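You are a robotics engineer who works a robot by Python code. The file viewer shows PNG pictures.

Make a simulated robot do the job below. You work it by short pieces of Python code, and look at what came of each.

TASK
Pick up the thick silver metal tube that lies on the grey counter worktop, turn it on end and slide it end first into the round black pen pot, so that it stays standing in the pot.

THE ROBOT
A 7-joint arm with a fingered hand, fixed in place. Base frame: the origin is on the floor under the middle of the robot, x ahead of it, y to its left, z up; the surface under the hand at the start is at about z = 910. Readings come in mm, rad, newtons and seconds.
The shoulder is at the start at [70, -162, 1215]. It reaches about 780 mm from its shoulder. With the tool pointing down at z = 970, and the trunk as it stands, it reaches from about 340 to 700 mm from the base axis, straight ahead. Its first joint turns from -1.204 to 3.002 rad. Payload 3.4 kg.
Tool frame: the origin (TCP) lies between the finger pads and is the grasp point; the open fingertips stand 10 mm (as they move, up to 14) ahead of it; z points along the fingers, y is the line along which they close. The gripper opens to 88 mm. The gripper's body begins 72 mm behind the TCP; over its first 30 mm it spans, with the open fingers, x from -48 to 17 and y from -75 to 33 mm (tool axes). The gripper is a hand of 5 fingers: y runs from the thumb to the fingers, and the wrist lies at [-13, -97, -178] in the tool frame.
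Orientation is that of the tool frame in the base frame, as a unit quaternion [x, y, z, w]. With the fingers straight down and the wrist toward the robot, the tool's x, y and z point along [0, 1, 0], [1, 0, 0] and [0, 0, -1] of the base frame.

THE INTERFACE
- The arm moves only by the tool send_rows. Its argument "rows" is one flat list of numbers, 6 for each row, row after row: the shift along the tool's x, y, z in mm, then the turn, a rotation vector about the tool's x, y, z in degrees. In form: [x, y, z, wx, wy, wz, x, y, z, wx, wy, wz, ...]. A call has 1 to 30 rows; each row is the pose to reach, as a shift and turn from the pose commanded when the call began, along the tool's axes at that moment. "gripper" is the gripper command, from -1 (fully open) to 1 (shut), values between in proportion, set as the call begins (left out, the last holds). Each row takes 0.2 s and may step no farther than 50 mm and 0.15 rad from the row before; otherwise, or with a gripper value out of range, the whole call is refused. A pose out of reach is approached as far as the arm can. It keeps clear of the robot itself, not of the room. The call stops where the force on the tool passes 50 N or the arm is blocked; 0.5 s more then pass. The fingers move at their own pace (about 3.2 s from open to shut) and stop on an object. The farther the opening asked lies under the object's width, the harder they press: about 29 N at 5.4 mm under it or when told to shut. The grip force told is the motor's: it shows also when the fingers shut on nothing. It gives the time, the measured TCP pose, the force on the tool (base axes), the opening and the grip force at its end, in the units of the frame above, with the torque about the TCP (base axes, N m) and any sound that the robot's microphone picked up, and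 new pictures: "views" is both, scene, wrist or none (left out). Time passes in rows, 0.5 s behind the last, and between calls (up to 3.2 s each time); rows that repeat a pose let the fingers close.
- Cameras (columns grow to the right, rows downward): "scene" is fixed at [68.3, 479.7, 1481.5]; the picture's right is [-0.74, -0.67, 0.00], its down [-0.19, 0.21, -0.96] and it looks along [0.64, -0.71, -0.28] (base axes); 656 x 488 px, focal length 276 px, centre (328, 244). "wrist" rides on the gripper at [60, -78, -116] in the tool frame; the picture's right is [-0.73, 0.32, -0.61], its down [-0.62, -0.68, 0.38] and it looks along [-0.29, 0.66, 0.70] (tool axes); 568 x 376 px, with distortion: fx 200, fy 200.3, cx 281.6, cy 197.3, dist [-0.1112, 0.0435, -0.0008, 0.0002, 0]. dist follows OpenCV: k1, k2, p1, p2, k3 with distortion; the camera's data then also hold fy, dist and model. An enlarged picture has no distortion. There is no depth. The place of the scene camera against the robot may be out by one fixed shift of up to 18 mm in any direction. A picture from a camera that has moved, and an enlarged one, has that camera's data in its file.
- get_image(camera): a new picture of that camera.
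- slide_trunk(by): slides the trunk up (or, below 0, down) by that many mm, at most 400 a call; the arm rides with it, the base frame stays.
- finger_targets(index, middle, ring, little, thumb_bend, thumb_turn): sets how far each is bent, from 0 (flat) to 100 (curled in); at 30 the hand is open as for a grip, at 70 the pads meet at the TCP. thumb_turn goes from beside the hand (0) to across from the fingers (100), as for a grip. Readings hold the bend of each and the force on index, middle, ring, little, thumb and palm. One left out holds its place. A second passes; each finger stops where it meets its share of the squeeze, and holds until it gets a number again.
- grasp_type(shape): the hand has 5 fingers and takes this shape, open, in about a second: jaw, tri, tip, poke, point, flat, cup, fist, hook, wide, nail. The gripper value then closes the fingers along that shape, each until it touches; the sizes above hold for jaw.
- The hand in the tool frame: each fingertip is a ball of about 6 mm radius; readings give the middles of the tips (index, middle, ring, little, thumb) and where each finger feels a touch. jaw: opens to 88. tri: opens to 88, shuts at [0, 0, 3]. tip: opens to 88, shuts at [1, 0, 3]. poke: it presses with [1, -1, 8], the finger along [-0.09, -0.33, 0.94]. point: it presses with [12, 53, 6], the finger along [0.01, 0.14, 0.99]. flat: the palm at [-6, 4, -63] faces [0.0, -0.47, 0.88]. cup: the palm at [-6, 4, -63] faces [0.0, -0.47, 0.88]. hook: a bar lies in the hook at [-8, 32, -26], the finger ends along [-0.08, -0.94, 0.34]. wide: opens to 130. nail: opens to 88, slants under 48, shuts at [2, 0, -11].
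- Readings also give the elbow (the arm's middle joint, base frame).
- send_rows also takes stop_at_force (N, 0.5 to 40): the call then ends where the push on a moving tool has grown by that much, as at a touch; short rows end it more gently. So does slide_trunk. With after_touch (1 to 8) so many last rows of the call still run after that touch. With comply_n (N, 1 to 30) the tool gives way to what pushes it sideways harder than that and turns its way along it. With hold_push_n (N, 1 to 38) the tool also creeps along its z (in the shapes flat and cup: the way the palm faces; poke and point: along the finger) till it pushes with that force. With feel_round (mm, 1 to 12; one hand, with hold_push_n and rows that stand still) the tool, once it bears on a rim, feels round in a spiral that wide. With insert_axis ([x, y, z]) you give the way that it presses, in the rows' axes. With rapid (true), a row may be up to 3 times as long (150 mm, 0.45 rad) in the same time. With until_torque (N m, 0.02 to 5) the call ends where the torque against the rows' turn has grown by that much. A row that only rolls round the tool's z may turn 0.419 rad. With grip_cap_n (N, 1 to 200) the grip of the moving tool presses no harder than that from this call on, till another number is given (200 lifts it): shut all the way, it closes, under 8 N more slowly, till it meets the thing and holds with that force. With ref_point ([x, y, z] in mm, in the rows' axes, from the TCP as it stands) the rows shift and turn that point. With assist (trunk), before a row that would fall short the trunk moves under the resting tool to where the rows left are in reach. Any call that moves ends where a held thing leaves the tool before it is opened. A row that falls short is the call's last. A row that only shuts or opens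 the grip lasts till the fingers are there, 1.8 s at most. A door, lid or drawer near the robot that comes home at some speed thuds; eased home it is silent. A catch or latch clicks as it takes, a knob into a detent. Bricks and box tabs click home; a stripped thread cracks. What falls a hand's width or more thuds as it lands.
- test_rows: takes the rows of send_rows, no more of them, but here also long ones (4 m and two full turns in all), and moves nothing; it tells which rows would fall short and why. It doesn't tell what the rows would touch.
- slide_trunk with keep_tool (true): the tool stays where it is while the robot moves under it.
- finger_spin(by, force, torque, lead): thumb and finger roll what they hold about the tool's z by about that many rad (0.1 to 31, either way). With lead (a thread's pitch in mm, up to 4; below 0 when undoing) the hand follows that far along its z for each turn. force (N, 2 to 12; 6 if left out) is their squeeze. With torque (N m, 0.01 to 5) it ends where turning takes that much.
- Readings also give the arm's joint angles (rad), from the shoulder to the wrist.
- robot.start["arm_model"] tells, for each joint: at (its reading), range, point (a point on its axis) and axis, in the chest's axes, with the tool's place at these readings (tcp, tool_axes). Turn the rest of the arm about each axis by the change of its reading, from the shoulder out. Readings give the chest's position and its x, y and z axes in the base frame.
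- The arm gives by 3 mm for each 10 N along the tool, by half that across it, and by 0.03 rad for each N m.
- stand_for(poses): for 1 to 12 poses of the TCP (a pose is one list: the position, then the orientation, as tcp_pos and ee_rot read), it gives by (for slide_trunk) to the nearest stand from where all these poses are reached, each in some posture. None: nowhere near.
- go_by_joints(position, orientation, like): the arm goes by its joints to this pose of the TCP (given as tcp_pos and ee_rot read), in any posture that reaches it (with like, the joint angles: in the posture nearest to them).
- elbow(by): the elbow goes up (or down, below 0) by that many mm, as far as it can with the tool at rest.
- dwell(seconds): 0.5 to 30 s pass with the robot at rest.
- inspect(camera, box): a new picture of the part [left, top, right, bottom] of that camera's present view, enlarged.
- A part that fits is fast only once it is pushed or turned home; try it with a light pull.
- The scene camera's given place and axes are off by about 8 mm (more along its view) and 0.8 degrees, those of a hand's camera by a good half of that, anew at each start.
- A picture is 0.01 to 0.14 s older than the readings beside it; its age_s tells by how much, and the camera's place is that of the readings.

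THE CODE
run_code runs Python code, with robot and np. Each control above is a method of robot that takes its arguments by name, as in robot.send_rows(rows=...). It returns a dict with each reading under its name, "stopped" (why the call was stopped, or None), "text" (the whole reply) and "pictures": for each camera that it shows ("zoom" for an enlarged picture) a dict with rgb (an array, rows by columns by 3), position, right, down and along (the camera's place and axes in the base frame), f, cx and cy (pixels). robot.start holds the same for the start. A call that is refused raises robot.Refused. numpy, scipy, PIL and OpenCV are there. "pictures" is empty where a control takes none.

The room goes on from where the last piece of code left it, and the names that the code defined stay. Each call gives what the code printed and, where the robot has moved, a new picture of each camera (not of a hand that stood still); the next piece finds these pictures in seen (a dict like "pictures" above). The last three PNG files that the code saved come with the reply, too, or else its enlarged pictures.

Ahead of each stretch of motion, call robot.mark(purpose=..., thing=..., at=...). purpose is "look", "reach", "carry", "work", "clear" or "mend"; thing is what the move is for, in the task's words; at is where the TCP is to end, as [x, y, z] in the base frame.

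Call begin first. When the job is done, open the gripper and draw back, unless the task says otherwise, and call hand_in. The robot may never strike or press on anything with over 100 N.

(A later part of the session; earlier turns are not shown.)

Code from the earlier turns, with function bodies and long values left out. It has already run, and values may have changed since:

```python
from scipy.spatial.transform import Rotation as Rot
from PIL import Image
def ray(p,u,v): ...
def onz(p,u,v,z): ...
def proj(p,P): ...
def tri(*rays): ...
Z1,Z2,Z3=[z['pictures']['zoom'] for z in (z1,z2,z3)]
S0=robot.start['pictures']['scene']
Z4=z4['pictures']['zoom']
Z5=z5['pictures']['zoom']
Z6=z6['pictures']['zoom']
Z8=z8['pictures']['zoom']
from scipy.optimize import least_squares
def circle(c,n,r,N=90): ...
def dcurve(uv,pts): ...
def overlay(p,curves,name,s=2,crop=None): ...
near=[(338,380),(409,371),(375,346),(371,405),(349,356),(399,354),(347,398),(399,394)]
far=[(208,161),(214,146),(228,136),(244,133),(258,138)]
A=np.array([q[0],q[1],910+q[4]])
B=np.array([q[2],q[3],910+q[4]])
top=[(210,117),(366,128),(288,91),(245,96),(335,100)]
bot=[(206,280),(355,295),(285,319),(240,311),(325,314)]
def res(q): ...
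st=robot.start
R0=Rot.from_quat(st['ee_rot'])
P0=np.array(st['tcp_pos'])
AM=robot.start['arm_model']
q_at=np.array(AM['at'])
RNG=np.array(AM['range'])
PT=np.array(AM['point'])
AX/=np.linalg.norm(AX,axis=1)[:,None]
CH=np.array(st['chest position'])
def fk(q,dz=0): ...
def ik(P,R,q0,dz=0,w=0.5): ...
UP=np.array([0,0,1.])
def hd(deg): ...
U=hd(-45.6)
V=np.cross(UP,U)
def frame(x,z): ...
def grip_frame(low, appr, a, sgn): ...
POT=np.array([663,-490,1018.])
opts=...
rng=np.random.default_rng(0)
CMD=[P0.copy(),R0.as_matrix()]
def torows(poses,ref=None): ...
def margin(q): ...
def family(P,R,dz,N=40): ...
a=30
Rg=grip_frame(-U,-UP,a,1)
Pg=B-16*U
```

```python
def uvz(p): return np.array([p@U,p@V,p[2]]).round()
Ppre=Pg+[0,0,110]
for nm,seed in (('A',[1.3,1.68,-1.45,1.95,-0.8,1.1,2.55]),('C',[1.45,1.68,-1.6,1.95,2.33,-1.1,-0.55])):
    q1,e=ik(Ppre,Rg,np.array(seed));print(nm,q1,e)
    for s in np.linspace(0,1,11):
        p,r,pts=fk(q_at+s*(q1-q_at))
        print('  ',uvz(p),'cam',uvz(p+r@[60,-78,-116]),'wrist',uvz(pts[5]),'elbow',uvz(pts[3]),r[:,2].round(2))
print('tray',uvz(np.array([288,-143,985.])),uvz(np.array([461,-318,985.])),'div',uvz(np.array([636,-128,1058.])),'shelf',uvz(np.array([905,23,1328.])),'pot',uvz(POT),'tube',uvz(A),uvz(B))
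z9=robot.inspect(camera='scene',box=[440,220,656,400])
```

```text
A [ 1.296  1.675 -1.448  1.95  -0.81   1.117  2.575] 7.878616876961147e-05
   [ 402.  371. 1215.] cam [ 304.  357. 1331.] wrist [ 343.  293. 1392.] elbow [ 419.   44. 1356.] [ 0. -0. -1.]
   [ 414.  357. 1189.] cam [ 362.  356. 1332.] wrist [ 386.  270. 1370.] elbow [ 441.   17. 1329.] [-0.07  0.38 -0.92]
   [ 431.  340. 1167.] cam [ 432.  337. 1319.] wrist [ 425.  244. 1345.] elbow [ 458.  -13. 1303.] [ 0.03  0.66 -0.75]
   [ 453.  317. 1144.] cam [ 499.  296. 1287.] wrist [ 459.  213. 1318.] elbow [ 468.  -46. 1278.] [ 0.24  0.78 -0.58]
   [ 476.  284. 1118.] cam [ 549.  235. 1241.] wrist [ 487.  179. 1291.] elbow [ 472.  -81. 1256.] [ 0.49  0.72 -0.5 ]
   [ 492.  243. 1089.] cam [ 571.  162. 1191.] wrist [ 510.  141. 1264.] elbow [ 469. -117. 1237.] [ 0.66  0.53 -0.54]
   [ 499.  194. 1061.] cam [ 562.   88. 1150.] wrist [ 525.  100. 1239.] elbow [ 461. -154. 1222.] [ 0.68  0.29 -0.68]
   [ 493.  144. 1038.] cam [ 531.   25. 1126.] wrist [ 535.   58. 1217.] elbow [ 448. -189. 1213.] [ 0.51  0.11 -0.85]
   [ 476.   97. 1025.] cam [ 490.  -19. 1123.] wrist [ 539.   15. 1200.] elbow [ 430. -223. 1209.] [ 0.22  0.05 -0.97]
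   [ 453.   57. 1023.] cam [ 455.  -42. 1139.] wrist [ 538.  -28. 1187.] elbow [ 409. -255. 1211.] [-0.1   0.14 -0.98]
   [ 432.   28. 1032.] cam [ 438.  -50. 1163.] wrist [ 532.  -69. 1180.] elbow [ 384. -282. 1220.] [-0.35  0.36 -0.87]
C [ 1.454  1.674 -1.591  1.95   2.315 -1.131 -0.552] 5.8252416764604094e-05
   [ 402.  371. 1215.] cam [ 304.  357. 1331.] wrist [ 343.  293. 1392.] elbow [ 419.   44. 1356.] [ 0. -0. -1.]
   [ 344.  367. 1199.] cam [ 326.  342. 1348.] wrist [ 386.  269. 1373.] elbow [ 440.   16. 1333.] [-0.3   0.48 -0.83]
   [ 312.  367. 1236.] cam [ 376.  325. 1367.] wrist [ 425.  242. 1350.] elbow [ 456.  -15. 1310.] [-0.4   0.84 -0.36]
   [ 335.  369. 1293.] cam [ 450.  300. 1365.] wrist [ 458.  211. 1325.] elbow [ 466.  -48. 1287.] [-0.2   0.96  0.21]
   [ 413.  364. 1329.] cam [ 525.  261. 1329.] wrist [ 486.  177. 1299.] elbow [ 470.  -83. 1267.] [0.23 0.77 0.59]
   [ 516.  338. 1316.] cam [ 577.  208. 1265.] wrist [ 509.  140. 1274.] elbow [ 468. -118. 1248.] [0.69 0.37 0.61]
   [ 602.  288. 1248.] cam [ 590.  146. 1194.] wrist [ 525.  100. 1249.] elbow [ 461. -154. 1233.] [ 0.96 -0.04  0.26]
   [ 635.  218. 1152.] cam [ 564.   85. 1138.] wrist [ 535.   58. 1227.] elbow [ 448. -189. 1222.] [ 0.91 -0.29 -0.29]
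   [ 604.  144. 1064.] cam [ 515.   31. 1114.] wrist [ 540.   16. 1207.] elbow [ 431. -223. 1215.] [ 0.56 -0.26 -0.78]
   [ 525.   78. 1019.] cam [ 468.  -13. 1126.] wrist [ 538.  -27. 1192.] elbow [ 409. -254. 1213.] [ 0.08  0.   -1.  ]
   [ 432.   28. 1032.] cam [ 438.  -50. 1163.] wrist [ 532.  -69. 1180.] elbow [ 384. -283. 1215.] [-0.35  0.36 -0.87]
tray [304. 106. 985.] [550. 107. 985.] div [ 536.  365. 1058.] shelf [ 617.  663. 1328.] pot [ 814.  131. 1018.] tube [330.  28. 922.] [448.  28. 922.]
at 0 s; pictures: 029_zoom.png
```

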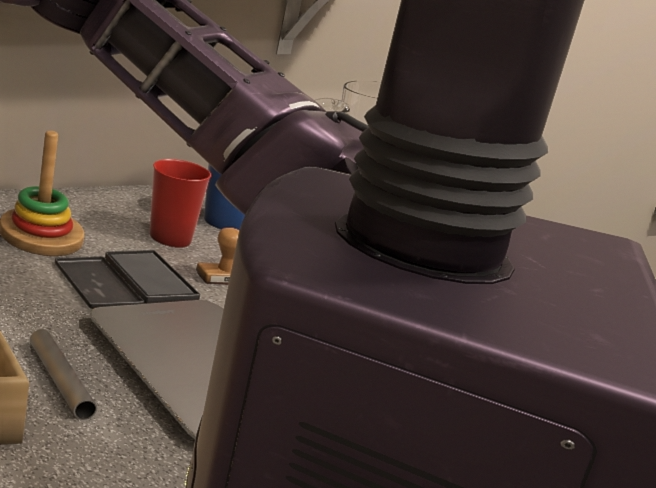

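```python
from scipy.spatial.transform import Slerp
def slerp(Ra,Rb,s): return (Rot.from_rotvec(s*Rot.from_matrix(Rb@Ra.T).as_rotvec()).as_matrix())@Ra
Ppre=Pg+[0,0,135]
qA,e=ik(Ppre,Rg,np.array([1.2,1.7,-1.35,1.95,-0.75,1.1,2.55]));print(qA,e,fk(qA)[2][3])
for h in (-35,-50,-65,-80):
    Rp=grip_frame(-UP,hd(h),a,1);q=qA.copy();print(h)
    path=[(Pg+[0,0,100]+(POT+[0,0,125]-Pg-[0,0,100])*s,slerp(Rg,Rp,s)) for s in np.linspace(0,1,7)]+[(POT+[0,0,d],Rp) for d in (80,40,0)]
    for P,R in path:
        q,e=ik(P,R,q-np.array([0,0,0,0,-.05,0,.15]));print('  ',q,round(e,1),fk(q)[2][3].round())
```

```text
[ 1.226  1.686 -1.298  1.957 -0.793  1.169  2.627] 0.00031476597131889993 [  64.578 -471.886 1225.351]
-35
   [ 1.163  1.672 -1.362  1.945 -0.799  1.082  2.539] 0.0 [  69. -472. 1222.]
   [ 1.241  1.596 -1.272  1.841 -0.977  1.117  2.522] 0.0 [  91. -471. 1217.]
   [ 1.312  1.511 -1.223  1.729 -1.153  1.116  2.444] 0.0 [ 116. -469. 1213.]
   [ 1.367  1.426 -1.204  1.609 -1.311  1.065  2.316] 0.0 [ 141. -464. 1211.]
   [ 1.401  1.339 -1.2    1.469 -1.435  0.957  2.143] 0.0 [ 167. -456. 1209.]
   [ 1.413  1.238 -1.195  1.284 -1.496  0.803  1.907] 0.0 [ 196. -445. 1206.]
   [ 1.401  1.093 -1.141  1.003 -1.429  0.644  1.519] 0.0 [ 235. -424. 1199.]
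   [ 1.3    1.096 -1.156  1.007 -1.35   0.539  1.451] 0.0 [ 231. -425. 1183.]
   [ 1.21   1.081 -1.155  0.981 -1.252  0.46   1.345] 0.0 [ 232. -422. 1167.]
   [ 1.115  1.043 -1.121  0.926 -1.127  0.406  1.187] 0.0 [ 235. -416. 1148.]
-50
   [ 1.163  1.672 -1.362  1.945 -0.799  1.082  2.539] 0.0 [  69. -472. 1222.]
   [ 1.245  1.596 -1.266  1.859 -1.021  1.115  2.596] 0.0 [  91. -471. 1217.]
   [ 1.322  1.507 -1.217  1.768 -1.249  1.126  2.594] 0.0 [ 117. -468. 1214.]
   [ 1.382  1.416 -1.203  1.67  -1.474  1.089  2.546] 0.0 [ 144. -463. 1212.]
   [ 1.417  1.324 -1.207  1.555 -1.688  0.994  2.472] 0.0 [ 171. -455. 1210.]
   [ 1.427  1.223 -1.215  1.401 -1.888  0.84   2.382] 0.0 [ 200. -443. 1207.]
   [ 1.42   1.093 -1.212  1.17  -2.052  0.625  2.259] 0.0 [ 235. -424. 1200.]
   [ 1.304  1.094 -1.196  1.174 -2.118  0.53   2.323] 0.0 [ 232. -424. 1182.]
   [ 1.194  1.076 -1.158  1.151 -2.183  0.452  2.368] 0.0 [ 232. -421. 1164.]
   [ 1.081  1.039 -1.099  1.104 -2.242  0.379  2.386] 0.0 [ 234. -415. 1143.]
-65
   [ 1.163  1.672 -1.362  1.945 -0.799  1.082  2.539] 0.0 [  69. -472. 1222.]
   [ 1.249  1.595 -1.26   1.874 -1.062  1.12   2.669] 0.0 [  91. -471. 1217.]
   [ 1.334  1.496 -1.213  1.796 -1.338  1.153  2.738] 0.0 [ 120. -468. 1213.]
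   [ 1.401  1.391 -1.204  1.708 -1.615  1.151  2.756] 0.0 [ 152. -461. 1212.]
   [ 1.439  1.283 -1.216  1.599 -1.895  1.099  2.749] 0.0 [ 183. -450. 1210.]
   [ 1.446  1.165 -1.231  1.446 -2.18   0.992  2.736] 0.0 [ 217. -435. 1207.]
   [ 1.432  1.019 -1.229  1.208 -2.476  0.822  2.734] 0.0 [ 254. -411. 1199.]
   [ 1.312  1.017 -1.197  1.211 -2.567  0.758  2.819] 0.0 [ 251. -411. 1178.]
   [ 1.202  0.999 -1.152  1.189 -2.657  0.7    2.886] 0.0 [ 250. -408. 1158.]
   [ 1.091  0.963 -1.09   1.143 -2.752  0.64   2.94 ] 0.0 [ 251. -401. 1136.]
-80
   [ 1.163  1.672 -1.362  1.945 -0.799  1.082  2.539] 0.0 [  69. -472. 1222.]
   [ 1.255  1.591 -1.256  1.885 -1.1    1.128  2.741] 0.0 [  92. -471. 1217.]
   [ 1.349  1.479 -1.211  1.813 -1.414  1.194  2.873] 0.0 [ 126. -467. 1213.]
   [ 1.425  1.354 -1.212  1.724 -1.728  1.239  2.939] 0.0 [ 163. -458. 1212.]
   [ 1.47   1.222 -1.239  1.602 -2.041  1.238  2.964] 0.0 [ 201. -443. 1212.]
   [ 1.489  1.078 -1.277  1.42  -2.355  1.177  2.977] 0.0 [ 240. -421. 1210.]
   [ 1.49   0.9   -1.309  1.124 -2.674  1.037  3.002] 0.0 [ 283. -387. 1206.]
   [ 1.289  0.877 -1.102  1.128 -2.81   1.015  3.002] 0.0 [ 282. -383. 1168.]
   [ 1.182  0.85  -1.018  1.093 -2.862  0.963  3.002] 4.5 [ 281. -378. 1145.]
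   [ 1.126  0.823 -1.006  1.022 -2.862  0.887  3.002] 12.5 [ 282. -372. 1131.]
at 0 s; pictures: none, as the robot has not moved
```

```python
robot.mark(purpose='reach',thing='thick silver metal tube',at=[float(x) for x in Pg])
r1=robot.grasp_type(shape='tri');print(r1['text'])
r2=robot.go_by_joints(position=[float(x) for x in Ppre],orientation=[float(x) for x in Rot.from_matrix(Rg).as_quat()],like=[float(x) for x in qA]);print(r2['text'])
CMD=[Ppre.copy(),Rg.copy()]
```

```text
t: 0.9
tcp_pos: [547.7, -29.2, 1214.3]
ee_rot: [0.707, 0.707, 0.001, -0.002]
contact_force: [-0.3, -0.8, -0.3]
ft_torque: [0.0, 0.06, -0.01]
finger_gap: 86.4
gripper_force: 0.0
shape: tri
bend: [31.0, 30.0, 92.0, 92.0, 30.0, 97.0]
finger forces: [0.0, 0.0, 0.0, 0.0, 0.1, 0.0]
fingertips: [[7.0, 49.6, 2.8], [-7.3, 49.7, 2.6], [-20.4, -6.7, -41.4], [-30.7, -7.2, -46.2], [-0.7, -50.5, 1.3]]
joint angles: [2.086, 0.443, -1.681, 1.618, -1.698, 1.41, -1.95]
elbow: [325.3, -272.9, 1358.0]
trunk travel left (down, up): [-701.0, 239.0]
chest position: [1.0, -1.7, 1214.7]
chest axes: [[1.0, 0.0, -0.0009], [0.0, 1.0, 0.0012], [0.0009, -0.0012, 1.0]]
t: 6.1
tcp_pos: [321.4, -288.9, 1058.0]
ee_rot: [0.373, 0.891, 0.1, -0.239]
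contact_force: [0.7, 0.5, -0.8]
ft_torque: [0.0, 0.0, -0.02]
finger_gap: 86.4
gripper_force: 0.2
shape: tri
bend: [31.0, 30.0, 95.0, 96.0, 30.0, 97.0]
finger forces: [0.0, 0.0, 0.1, 0.1, 0.0, 0.0]
fingertips: [[7.0, 49.6, 2.8], [-7.3, 49.7, 2.6], [-21.3, -5.8, -46.5], [-30.9, -6.5, -51.2], [-0.7, -50.5, 1.3]]
joint angles: [1.269, 1.682, -1.337, 1.967, -0.805, 1.166, 2.639]
elbow: [66.4, -472.5, 1226.0]
trunk travel left (down, up): [-701.0, 239.0]
chest position: [-0.8, -3.5, 1217.6]
chest axes: [[1.0, 0.0, 0.0001], [0.0, 1.0, 0.0024], [-0.0001, -0.0024, 1.0]]
at 6 s; pictures: scene, wrist
```

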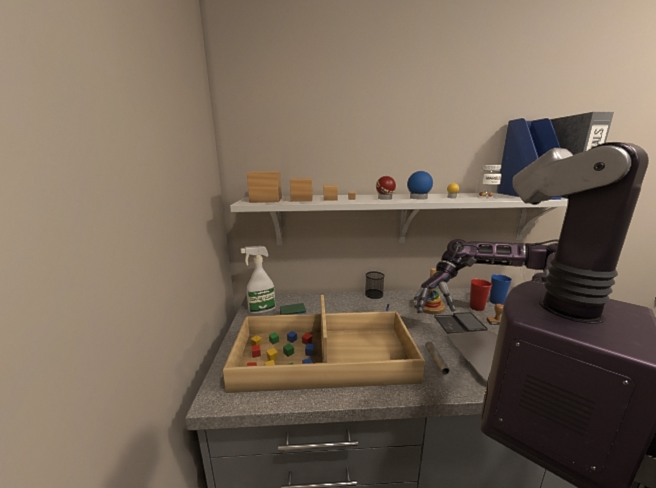

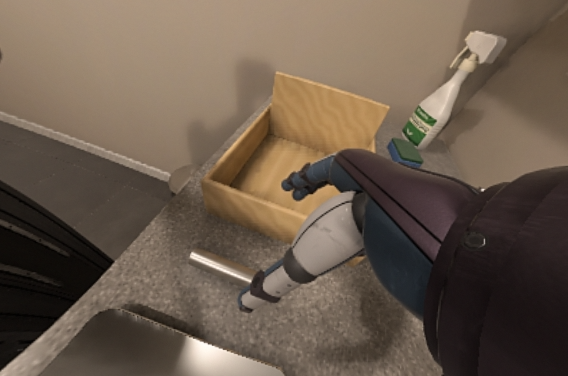

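```python
def zoom(c,b): return robot.inspect(camera=c,box=b)['pictures']['zoom']
W1=seen['wrist'];S1=seen['scene']
Y1=zoom('wrist',[170,225,320,325])
Y2=zoom('wrist',[150,50,420,230])
Y3=zoom('scene',[400,265,480,325])
print(proj(Y1,A),proj(Y1,B))
def pose(r): return np.array(r['tcp_pos']),Rot.from_quat(r['ee_rot']).as_matrix()
P,R=pose(r2)
for t in r2['fingertips']: print(proj(Y3,P+R@t),proj(Y1,P+R@t),proj(Y2,P+R@t))
```

```text
[103.657 118.133] [394.441 242.824]
[170.308 373.587] [ 444.92  -128.472] [290.289 291.195]
[155.908 373.072] [483.634 -95.041] [312.122 310.048]
[271.964 238.236] [647.57   66.731] [404.572 401.278]
[262.237 227.407] [705.468  95.274] [437.223 417.375]
[427.484 362.95 ] [306.368 282.348] [212.154 522.873]
at 6 s; pictures: 033_zoom.png, 034_zoom.png, 035_zoom.png
```

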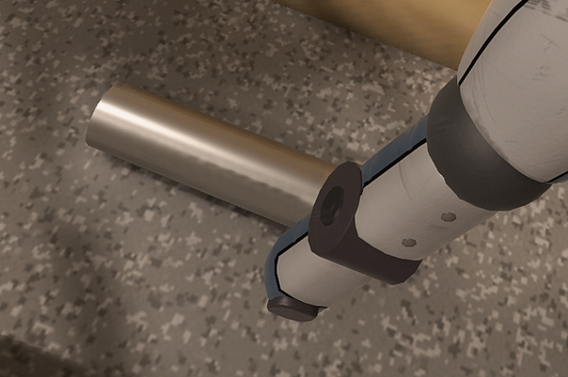

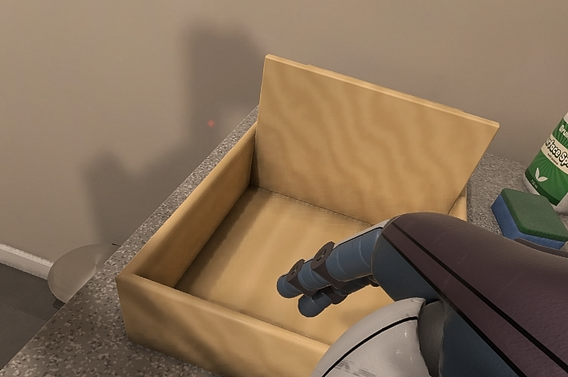

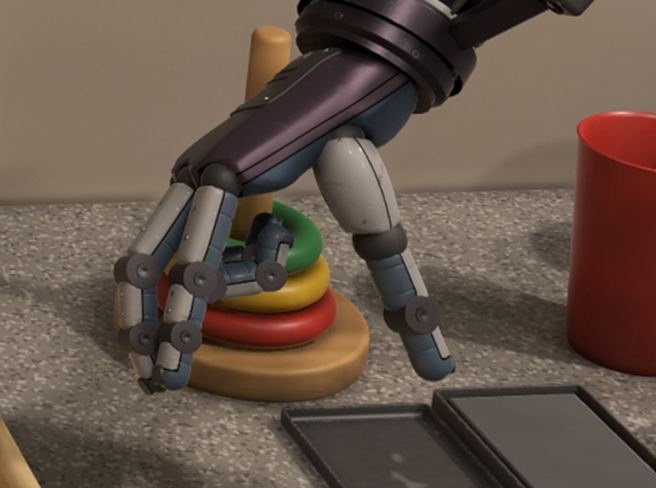

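```python
def mosaic(ps,name,cols=2):
    h=max(p['rgb'].shape[0] for p in ps);w=max(p['rgb'].shape[1] for p in ps)
    rows=(len(ps)+cols-1)//cols;im=np.zeros((rows*h,cols*w,3),np.uint8)
    for i,p in enumerate(ps):
        a=p['rgb'];im[(i//cols)*h:(i//cols)*h+a.shape[0],(i%cols)*w:(i%cols)*w+a.shape[1]]=a
    Image.fromarray(im).save(name);print(name,w,h)
Ya=[zoom('wrist',b) for b in ([170,160,265,223],[245,55,340,118],[340,90,435,153],[255,150,350,213])]
mosaic(Ya,'a.png')
Yb=[zoom('scene',b) for b in ([285,285,365,345],[360,295,440,355])]
mosaic(Yb,'b.png')
Yc=[zoom('wrist',b) for b in ([180,235,275,298],[205,265,300,328])]
mosaic(Yc,'c.png')
```

```text
a.png 568 377
b.png 656 488
c.png 568 377
at 6 s; pictures: a.png, b.png, c.png
```

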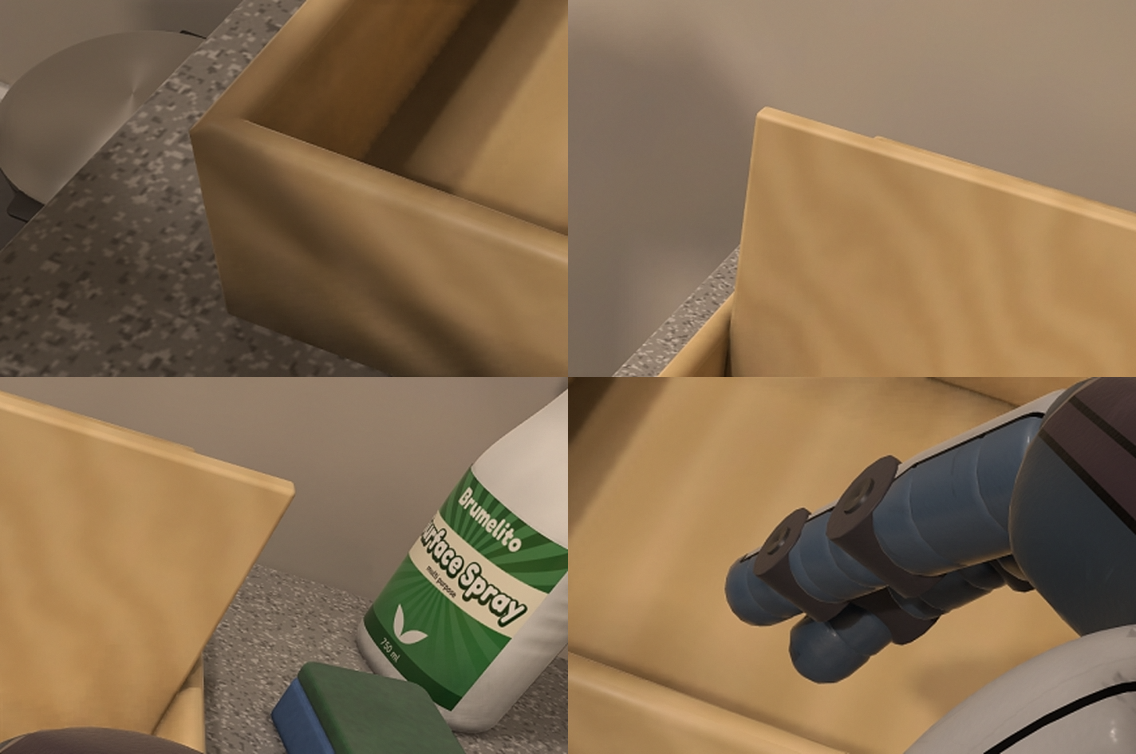

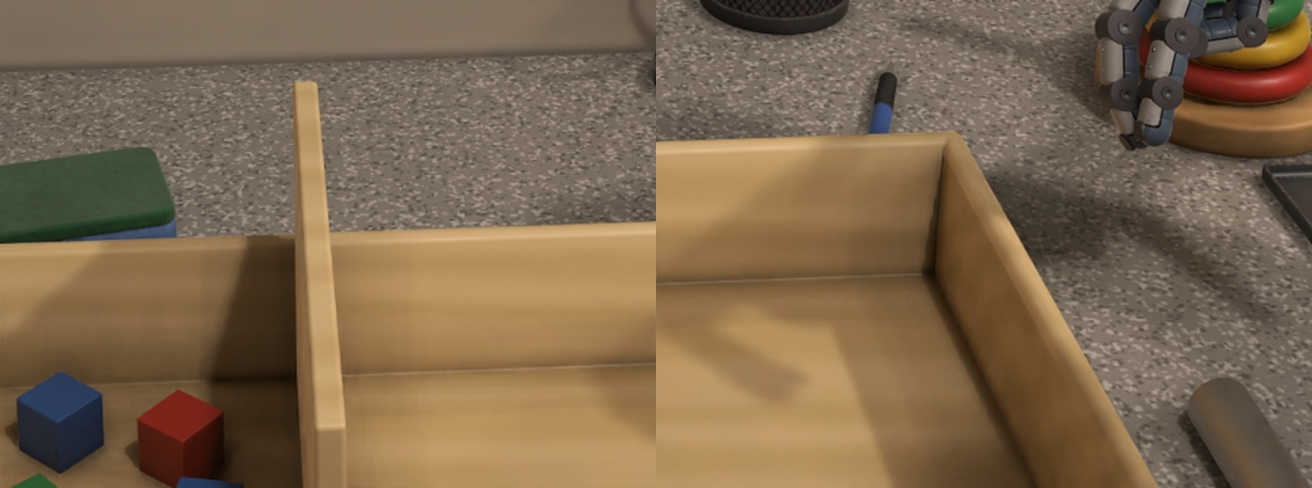

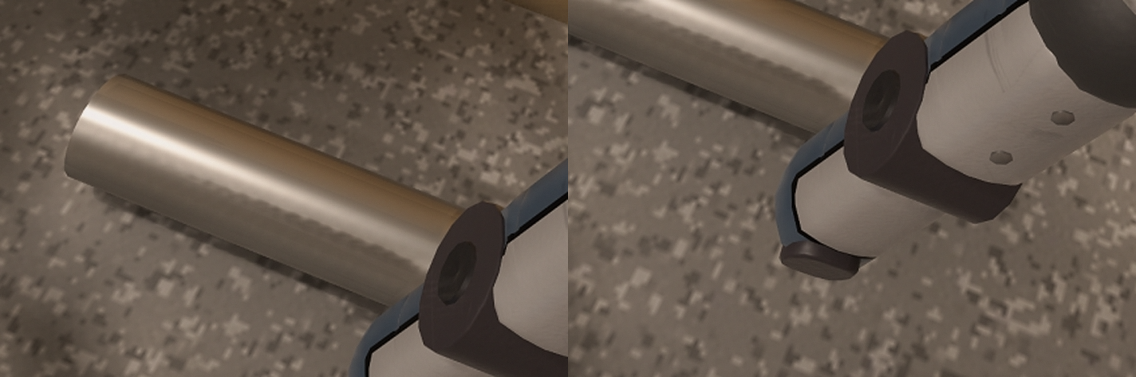

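```python
def corr(p,c):
    scene=np.linalg.norm(np.array(p['position'])-S0['position'])<1
    d=c[:6] if scene else c[6:12]
    M=np.c_[p['right'],p['down'],p['along']];M2=M@Rot.from_rotvec(np.radians(d[3:])).as_matrix()
    o=dict(p);o['position']=np.array(p['position'])+M@d[:3];o['right'],o['down'],o['along']=M2.T;return o
P1,R1=pose(r2);Ps,Rs=pose(st)
ft=np.array(r2['fingertips']);fs=np.array(st['fingertips'])
known=[(Y3,(175,374),P1+R1@ft[0],4),(Y3,(432,362),P1+R1@ft[4],4),(Z8,(150,388),Ps+Rs@fs[0],3),(Z8,(283,426),Ps+Rs@fs[4],3),
       (Ya[3],(760-568,592-377),P1+R1@ft[0],8),(Ya[3],(825-568,649-377),P1+R1@ft[1],8),(Yc[1],(828-568,214),P1+R1@ft[4],12)]
pts={'nr_top':[(Z2,(205,291),3),(Ya[0],(190,131),3)],'nr_in':[(Z2,(170,274),3),(Ya[0],(245,120),3)],'nr_bot':[(Z2,(185,477),3),(Ya[0],(227,313),4)],
 'div_near':[(Yb[0],(331,428),3),(Ya[1],(763-568,108),3),(Z6,(123,290),1.5)],'div_far':[(Yb[0],(306,82),3),(Ya[2],(294,486-377),3),(Z6,(286,246),1.5)],
 'pen':[(Z3,(395,360),4),(Z4,(215,277),3)],'fl':[(Z5,(86,301),2),(Z6,(238,148),2)],'nl':[(Z5,(46,398),2),(Z6,(102,129),2)]}
names=list(pts)
X0=np.array([tri(*[ray(p,*uv) for p,uv,_ in pts[n]])[0] for n in names])
def linedist(p,uv,A,B):
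    o,d=ray(p,*uv);n=np.cross(d,B-A);n/=np.linalg.norm(n);return abs((A-o)@n)
tube_edges=[(Yc[0],[(135,79),(300,151),(455,218),(75,180),(230,243),(388,306)])]
tube_near=[(Z2,near),(Yc[0],[(65,160),(76,124),(93,96),(110,78)])]
tube_far=[(Z2,far)]
pot_top=[(Z3,top),(Z4,[(394,186),(352,104),(375,230),(384,140),(370,115)])]
pot_bot=[(Z3,bot),(Z4,[(225,148),(233,183),(250,210),(233,116)])]
def unpack(x):
    c=x[:12];zt=x[12];t=x[13:18];pt=x[18:22];X=x[22:].reshape(-1,3)
    return c,zt,np.array([t[0],t[1],zt+t[4]]),np.array([t[2],t[3],zt+t[4]]),t[4],pt,X
def bres(x):
    c,zt,A,B,rt,pt,X=unpack(x)
    r=[c[:3]/8,c[3:6]/.6,c[6:9]/3.5,c[9:12]/.4,[(zt-910)/6,(X[names.index('nr_bot')][2]-zt)/1]]
    for p,uv,Pk,s in known: r.append((proj(corr(p,c),Pk)-uv)/s)
    for n,Xi in zip(names,X):
        for p,uv,s in pts[n]: r.append((proj(corr(p,c),Xi)-uv)/s)
    for p,l in tube_edges:
        pc=corr(p,c);r.append([(linedist(pc,uv,A,B)-rt)/.6 for uv in l])
    for L,C in ((tube_near,A),(tube_far,B)):
        for p,l in L: r.append(dcurve(proj(corr(p,c),circle(C,B-A,rt)),l)/3)
    for L,z in ((pot_top,pt[2]),(pot_bot,zt)):
        for p,l in L: r.append(dcurve(proj(corr(p,c),circle([pt[0],pt[1],z],UP,pt[3])),l)/3)
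    return np.concatenate(r)
x0=np.r_[np.zeros(12),910,A[:2],B[:2],12.3,664,-492,1008,41,X0.ravel()]
sol=least_squares(bres,x0,max_nfev=60)
c,zt,A1,B1,rt,pt,X=unpack(sol.x)
sd=np.sqrt(np.diag(np.linalg.inv(sol.jac.T@sol.jac)))
print('cost',sol.cost,'cams',c,'\nzt',zt,'A',A1,'B',B1,'r',rt,'L',np.linalg.norm(B1-A1),'pot',pt,'\nsd',sd[12:22]);print(dict(zip(names,X.round(1))))
for a_ in (30,35):
  for h in (-45,-55):
    Rg_=grip_frame(-U,-UP,a_,1);Rp=grip_frame(-UP,hd(h),a_,1)
    print(a_,h,robot.test_rows(rows=torows([(Pg,Rg_),(Pg+[0,0,110],Rg_),(POT+[0,0,125],Rp),(POT,Rp)]))['text'])
```

```text
cost 8.85538795605772 cams [ 3.879 -4.436  9.266 -0.335 -0.076  0.325  0.344  0.555  0.876 -0.372
  0.282 -0.06 ] 
zt 909.9712821618756 A [ 253.667 -217.8    921.911] B [ 335.439 -300.887  921.911] r 11.939642056393838 L 116.57715491921023 pot [ 665.699 -496.155 1006.389   40.89 ] 
sd [1.093 1.026 0.972 1.227 1.269 0.211 2.305 4.11  1.775 0.786]
{'nr_top': array([ 287.5, -145.3,  983. ]), 'nr_in': array([ 299.7, -145.5,  983. ]), 'nr_bot': array([ 287.4, -145.2,  909.9]), 'div_near': array([ 476.1,   32.6, 1059.6]), 'div_far': array([ 635.5, -128.3, 1061.7]), 'pen': array([ 567.7, -450.2,  918.5]), 'fl': array([819.8,  48.4, 987.1]), 'nl': array([648.8, 220.1, 983. ])}
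30 -45 every row is in reach
fingertips at the last pose, as now bent (base frame): [[696.0, -454.0, 1011.0], [703.0, -459.0, 1023.0], [638.0, -474.0, 1059.0], [638.0, -475.0, 1070.0], [628.0, -526.0, 1017.0]]
30 -55 every row is in reach
fingertips at the last pose, as now bent (base frame): [[702.0, -460.0, 1011.0], [707.0, -466.0, 1023.0], [641.0, -469.0, 1059.0], [641.0, -471.0, 1070.0], [623.0, -519.0, 1017.0]]
35 -45 every row is in reach
fingertips at the last pose, as now bent (base frame): [[696.0, -454.0, 1011.0], [703.0, -459.0, 1022.0], [641.0, -476.0, 1062.0], [641.0, -478.0, 1073.0], [628.0, -526.0, 1017.0]]
35 -55 every row is in reach
fingertips at the last pose, as now bent (base frame): [[702.0, -460.0, 1011.0], [708.0, -467.0, 1022.0], [643.0, -472.0, 1062.0], [644.0, -474.0, 1073.0], [623.0, -519.0, 1017.0]]
at 6 s; pictures: scene, wrist
```

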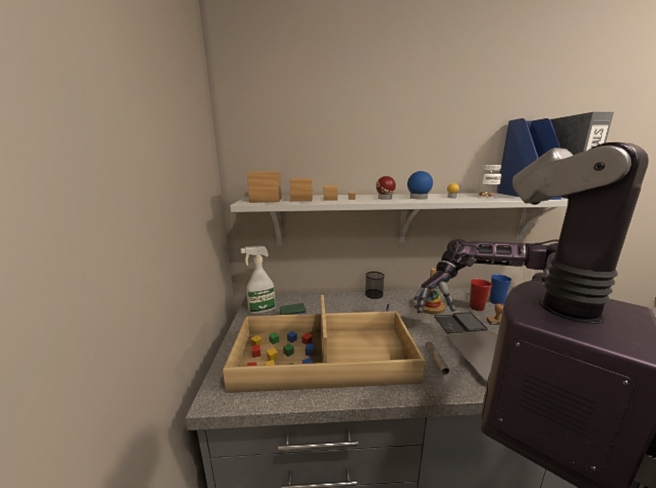

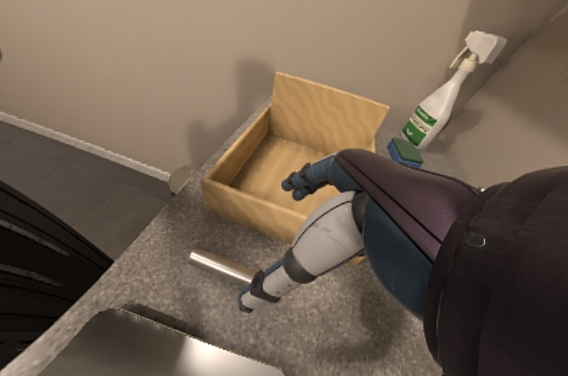

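```python
U=(B1-A1)/np.linalg.norm(B1-A1);V=np.cross(UP,U)
a=33
Rg=grip_frame(-U,-UP,a,1);Pg=B1-11.5*U;Pg[2]=928.3
def ease(n): 
    s=np.arange(1,n+1)/n; return s*s*(3-2*s)
def line(P,R,n): return [(CMD[0]+(np.array(P)-CMD[0])*s,slerp(CMD[1],R,s)) for s in ease(n)]
def send(poses,**k):
    global CMD
    r=robot.send_rows(rows=torows(poses),**k)
    CMD=[np.array(poses[-1][0]),poses[-1][1]] if not r['stopped'] else list(pose(r))
    print(r['stopped'],r['text']);return r
robot.mark(purpose='reach',thing='thick silver metal tube',at=[float(x) for x in Pg])
r3=send(line(Pg+[0,0,24],Rg,8),gripper=-0.2)
print(CMD[0])
X1=zoom('scene',[395,315,475,380]);X2=zoom('wrist',[130,100,400,290])
```

```text
None t: 8.1
tcp_pos: [327.1, -291.1, 952.0]
ee_rot: [0.369, 0.885, 0.11, -0.26]
contact_force: [0.5, -0.2, 0.9]
ft_torque: [-0.03, 0.02, 0.02]
finger_gap: 53.3
gripper_force: 0.0
shape: tri
bend: [46.0, 46.0, 95.0, 97.0, 46.0, 99.0]
finger forces: [0.0, 0.0, 0.0, 0.1, 0.0, 0.0]
fingertips: [[7.9, 31.0, 4.1], [-7.6, 32.5, 2.6], [-21.3, -5.8, -46.5], [-30.1, -6.8, -51.9], [-0.4, -32.7, 2.5]]
joint angles: [1.079, 1.567, -1.508, 1.82, -0.744, 0.972, 2.347]
elbow: [96.1, -470.8, 1199.2]
joints allow a turn about the tool's z of: [0.349, -0.698]
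trunk travel left (down, up): [-701.0, 239.0]
chest position: [-0.6, -3.6, 1217.6]
chest axes: [[1.0, 0.0, -0.0001], [0.0, 1.0, 0.0025], [0.0001, -0.0025, 1.0]]
[ 327.373 -292.691  952.3  ]
at 8 s; pictures: scene, wrist, 050_zoom.png, 051_zoom.png
```

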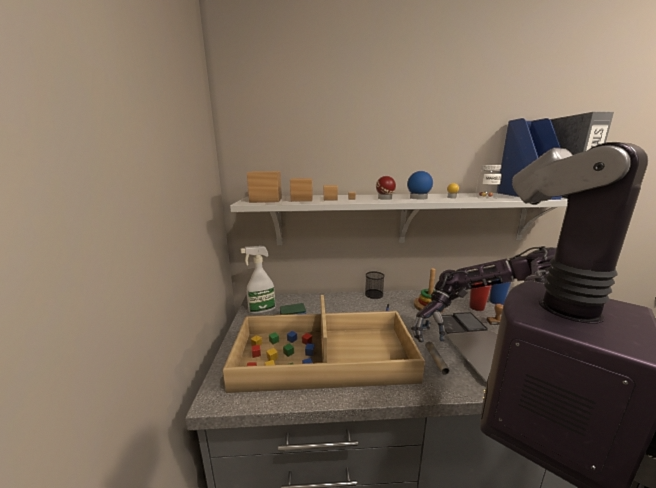

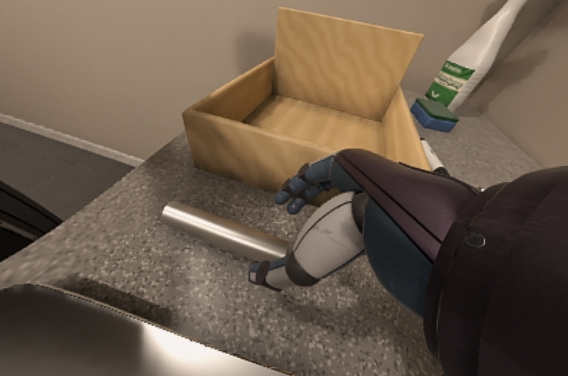

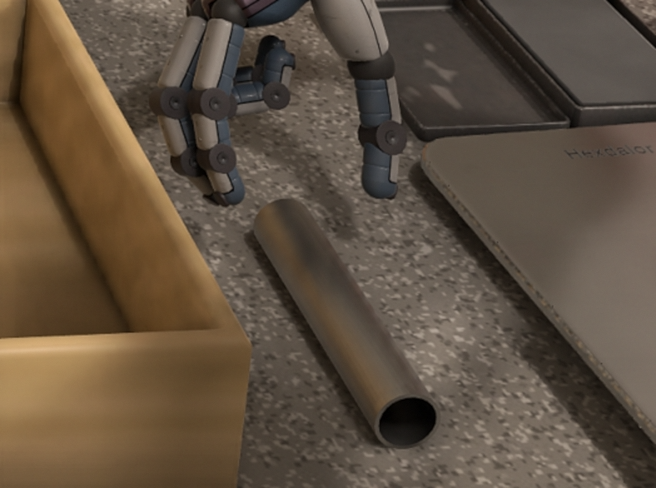

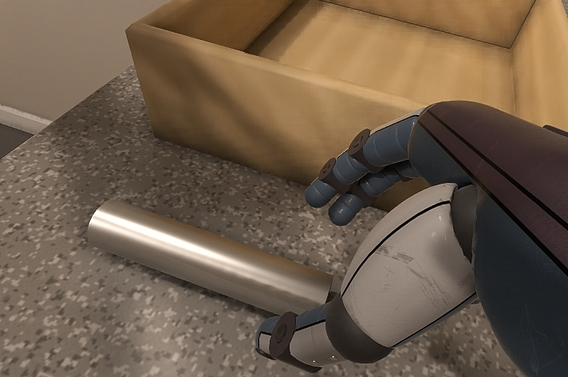

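```python
X3=zoom('wrist',[225,205,320,268])
P3,R3=pose(r3)
def balls(p,r,rad=6.3):
    P,R=pose(r);return [circle(P+R@t,P+R@t-p['position'],rad) for t in np.array(r['fingertips'])[[0,1,4]]]
for p,n in ((X1,'a.png'),(X2,'b.png'),(X3,'c.png')):
    pc=corr(p,c)
    overlay(pc,[circle(A1,U,rt),circle(B1,U,rt),np.array([X[0],X[2]])]+balls(pc,r3),n)
```

```text
at 8 s; pictures: a.png, b.png, c.png
```

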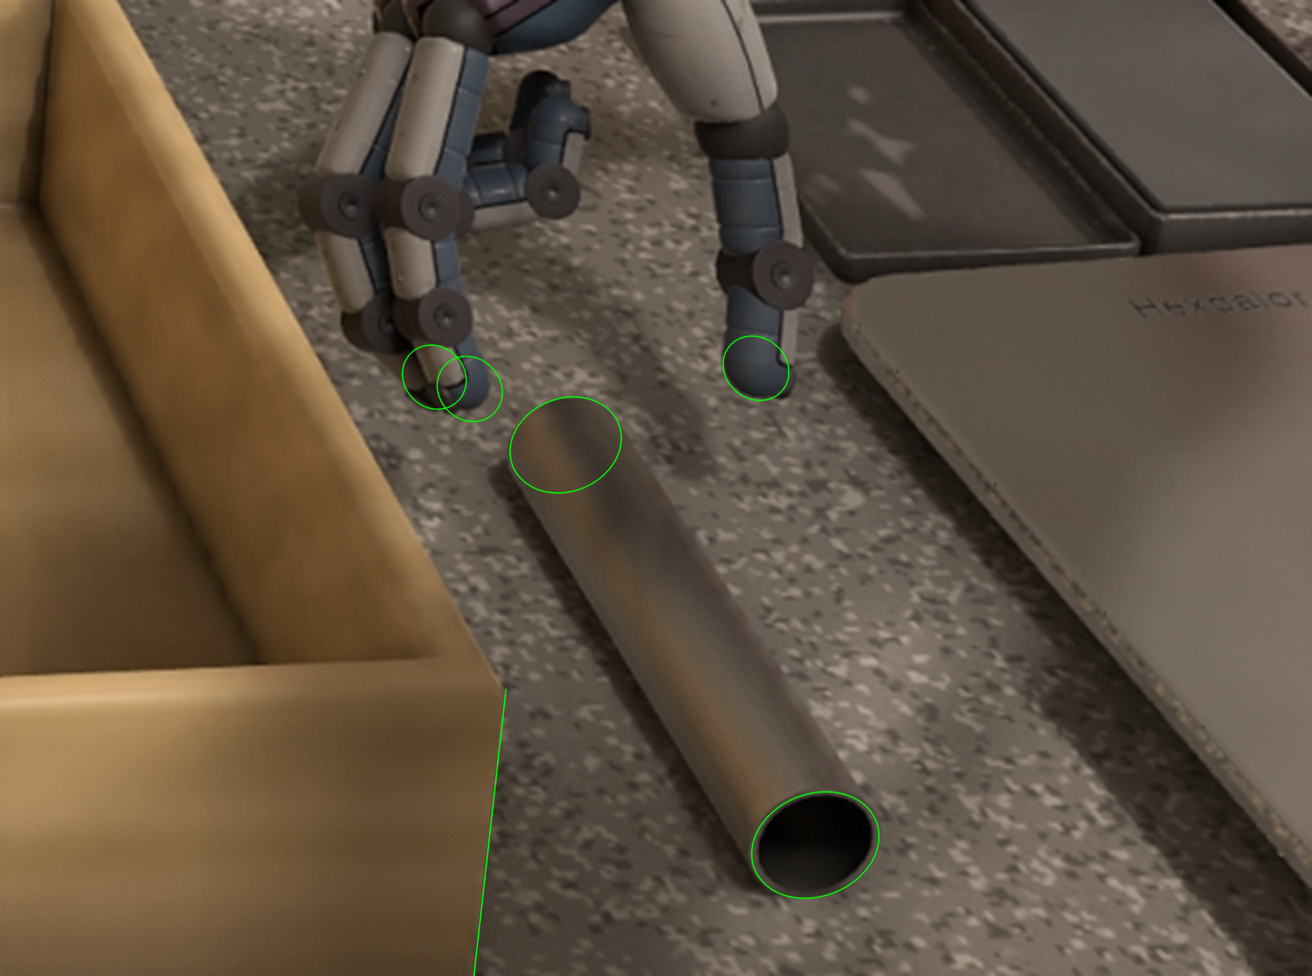

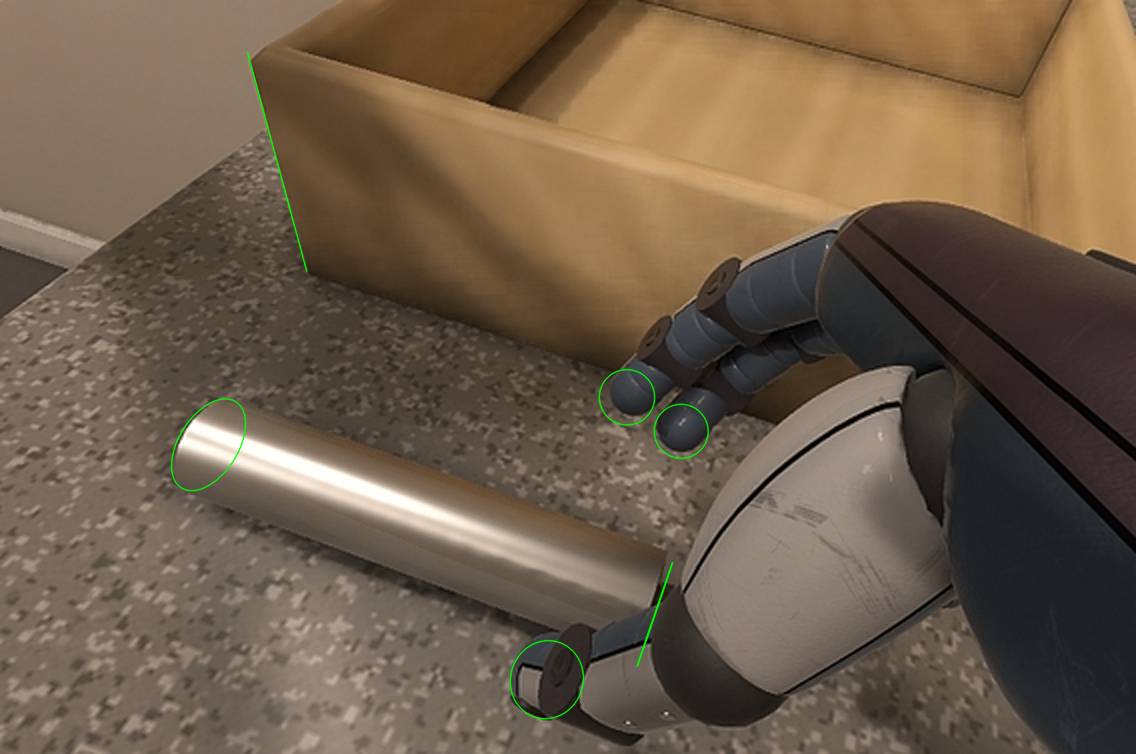

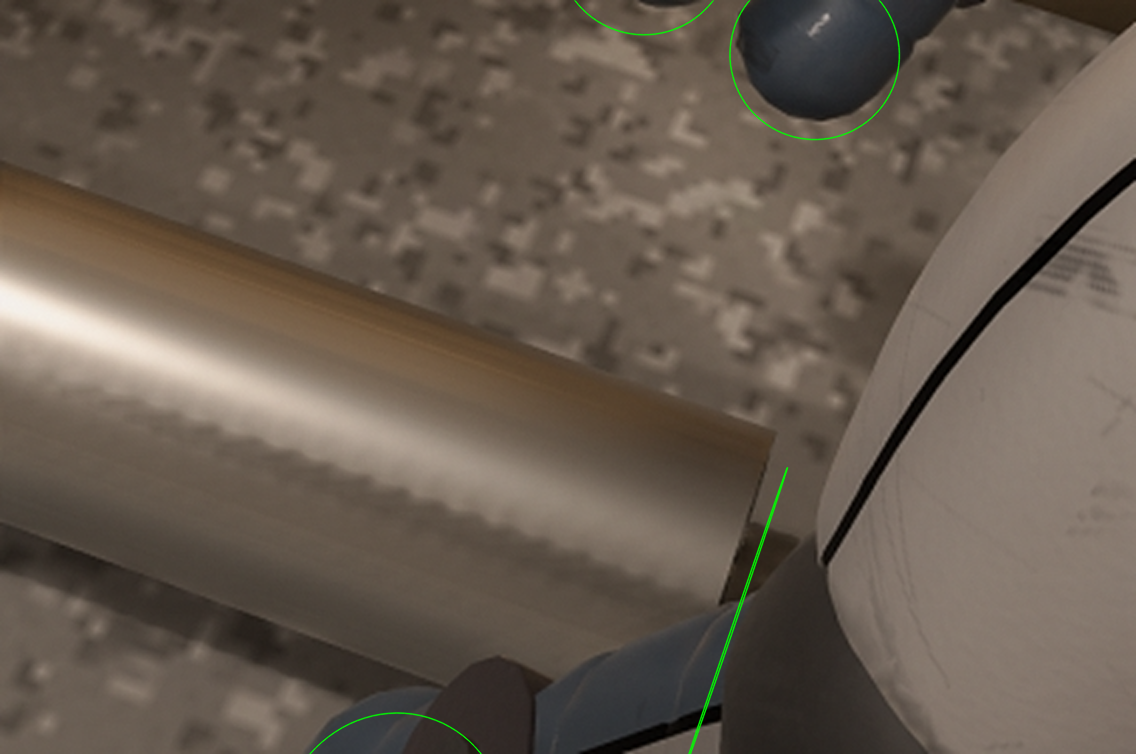

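```python
pts['nr_top'].append((X2,(125,30),1.5));pts['nr_bot'].append((X2,(153.5,136),1.5));pts['nr_in'].append((X2,(145,23.5),1.5))
tube_edges+= [(X2,[(125,202),(100,248)]),(X3,[(0,81),(385,216),(0,260),(210,339)])]
tube_near.append((X2,[(87,230),(95,210),(112,199)]));tube_far.append((X3,[(388,217),(375,258),(361,298)]))
f3=np.array(r3['fingertips'])
known+=[(X1,(231,190),P3+R3@f3[0],3),(X1,(378,183),P3+R3@f3[4],3),(X2,(316,196),P3+R3@f3[0],2),(X2,(340.5,214),P3+R3@f3[1],2)]
sol=least_squares(bres,sol.x,max_nfev=60)
c,zt,A1,B1,rt,pt,X=unpack(sol.x)
print('cost',sol.cost,'cams',c,'\nzt',zt,'A',A1,'B',B1,'r',rt,'L',np.linalg.norm(B1-A1),'pot',pt)
U=(B1-A1)/np.linalg.norm(B1-A1);V=np.cross(UP,U);print(np.degrees(np.arctan2(U[1],U[0])))
Rg=grip_frame(-U,-UP,a,1);Pg=B1-12.5*U;Pg[2]=zt+rt+2.3
print(Pg,P3-CMD[0])
if np.linalg.norm(Pg-[327,-292,924])<5:
    r4=send(line(Pg+[0.2,-0.8,0],Rg,5),stop_at_force=4)
    X4=zoom('scene',[395,315,475,380]);X5=zoom('wrist',[200,140,360,260])
```

```text
cost 19.577253668113553 cams [ 5.858 -6.438  7.468 -0.465 -0.229  0.353  0.012  1.632  0.73  -0.169
  0.236  0.031] 
zt 909.6173550392516 A [ 253.04  -217.725  921.764] B [ 334.855 -299.101  921.764] r 12.147057493389141 L 115.39390831037532 pot [ 665.67  -494.015 1005.858   40.881]
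-44.84594642609968
[ 325.992 -290.286  924.064] [-0.273  1.591 -0.3  ]
None t: 9.7
tcp_pos: [325.7, -290.0, 924.5]
ee_rot: [0.365, 0.887, 0.109, -0.261]
contact_force: [0.9, -0.3, 2.1]
ft_torque: [0.05, -0.04, -0.05]
finger_gap: 53.8
gripper_force: 0.1
shape: tri
bend: [46.0, 46.0, 95.0, 97.0, 46.0, 99.0]
finger forces: [0.1, 2.1, 0.0, 0.0, 0.0, 0.1]
fingertips: [[7.9, 31.0, 4.1], [-7.6, 32.5, 2.6], [-21.3, -5.8, -46.5], [-30.1, -6.8, -51.9], [-0.4, -32.7, 2.5]]
touch: [-, [-10.7, 32.1, 10.0], -, -, -]
joint angles: [1.026, 1.524, -1.541, 1.772, -0.716, 0.929, 2.26]
elbow: [108.8, -470.8, 1192.0]
joints allow a turn about the tool's z of: [0.349, -0.698]
trunk travel left (down, up): [-701.0, 239.0]
chest position: [-0.7, -3.5, 1217.6]
chest axes: [[1.0, 0.0, 0.0], [0.0, 1.0, 0.0024], [0.0, -0.0024, 1.0]]
at 10 s; pictures: scene, wrist, 055_zoom.png, 056_zoom.png
```

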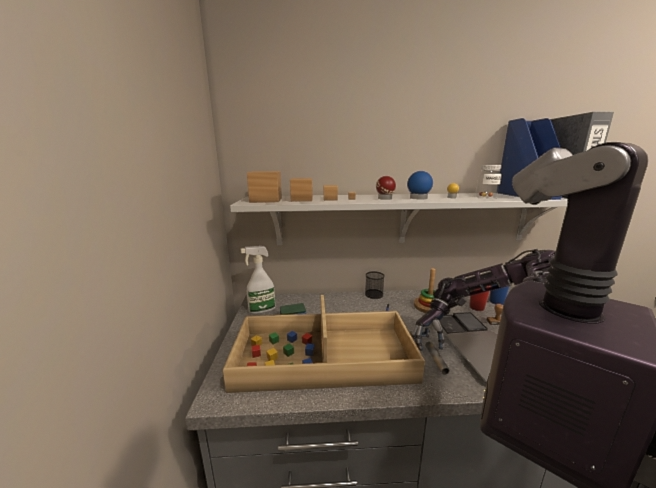

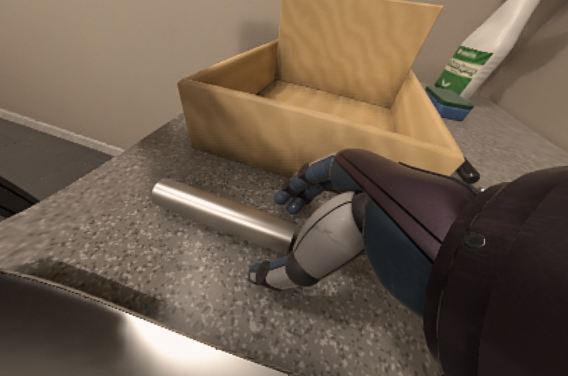

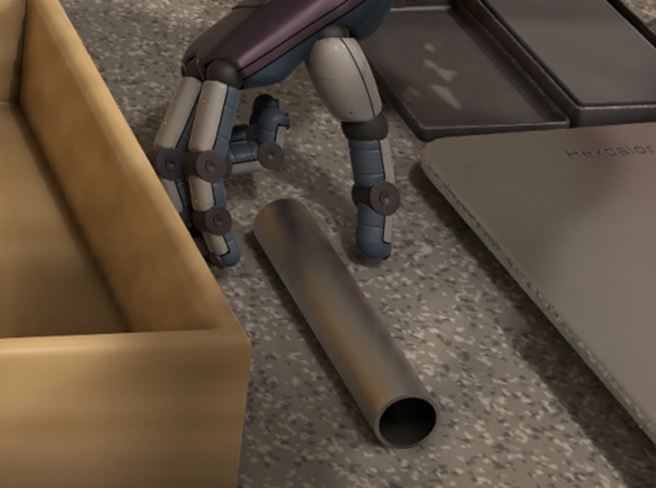

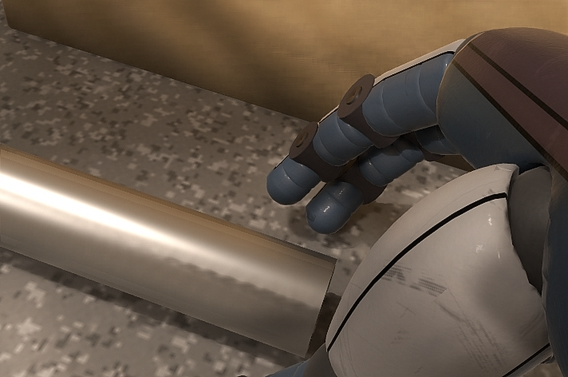

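```python
Pc=CMD[0]+[0,0,1.1]
r5=send([(Pc,Rg)]*6,gripper=1)
X6=zoom('scene',[395,315,475,380]);X7=zoom('wrist',[140,130,360,280])
```

```text
None t: 11.4
tcp_pos: [326.4, -289.8, 924.0]
ee_rot: [0.365, 0.887, 0.108, -0.261]
contact_force: [-0.1, 0.1, 0.3]
mean force: [0.25, 0.24, 0.08]
ft_torque: [0.02, 0.01, 0.0]
finger_gap: 17.0
gripper_force: 25.1
shape: tri
bend: [61.0, 63.0, 95.0, 97.0, 59.0, 100.0]
finger forces: [0.6, 1.3, 0.0, 0.0, 2.0, 0.1]
fingertips: [[8.3, 14.0, 3.9], [-7.0, 13.0, 3.9], [-21.3, -5.8, -46.5], [-30.1, -6.8, -51.9], [0.5, -21.7, 2.5]]
touch: [[7.0, 8.9, 5.7], [-7.1, 8.8, 2.0], -, -, [-0.1, -16.1, 2.9]]
joint angles: [1.028, 1.525, -1.539, 1.773, -0.721, 0.929, 2.267]
elbow: [108.8, -470.8, 1192.0]
joints allow a turn about the tool's z of: [0.349, -0.698]
trunk travel left (down, up): [-701.0, 239.0]
chest position: [-0.6, -3.5, 1217.6]
chest axes: [[1.0, 0.0, -0.0001], [0.0, 1.0, 0.0024], [0.0001, -0.0024, 1.0]]
at 11 s; pictures: scene, wrist, 059_zoom.png, 060_zoom.png
```

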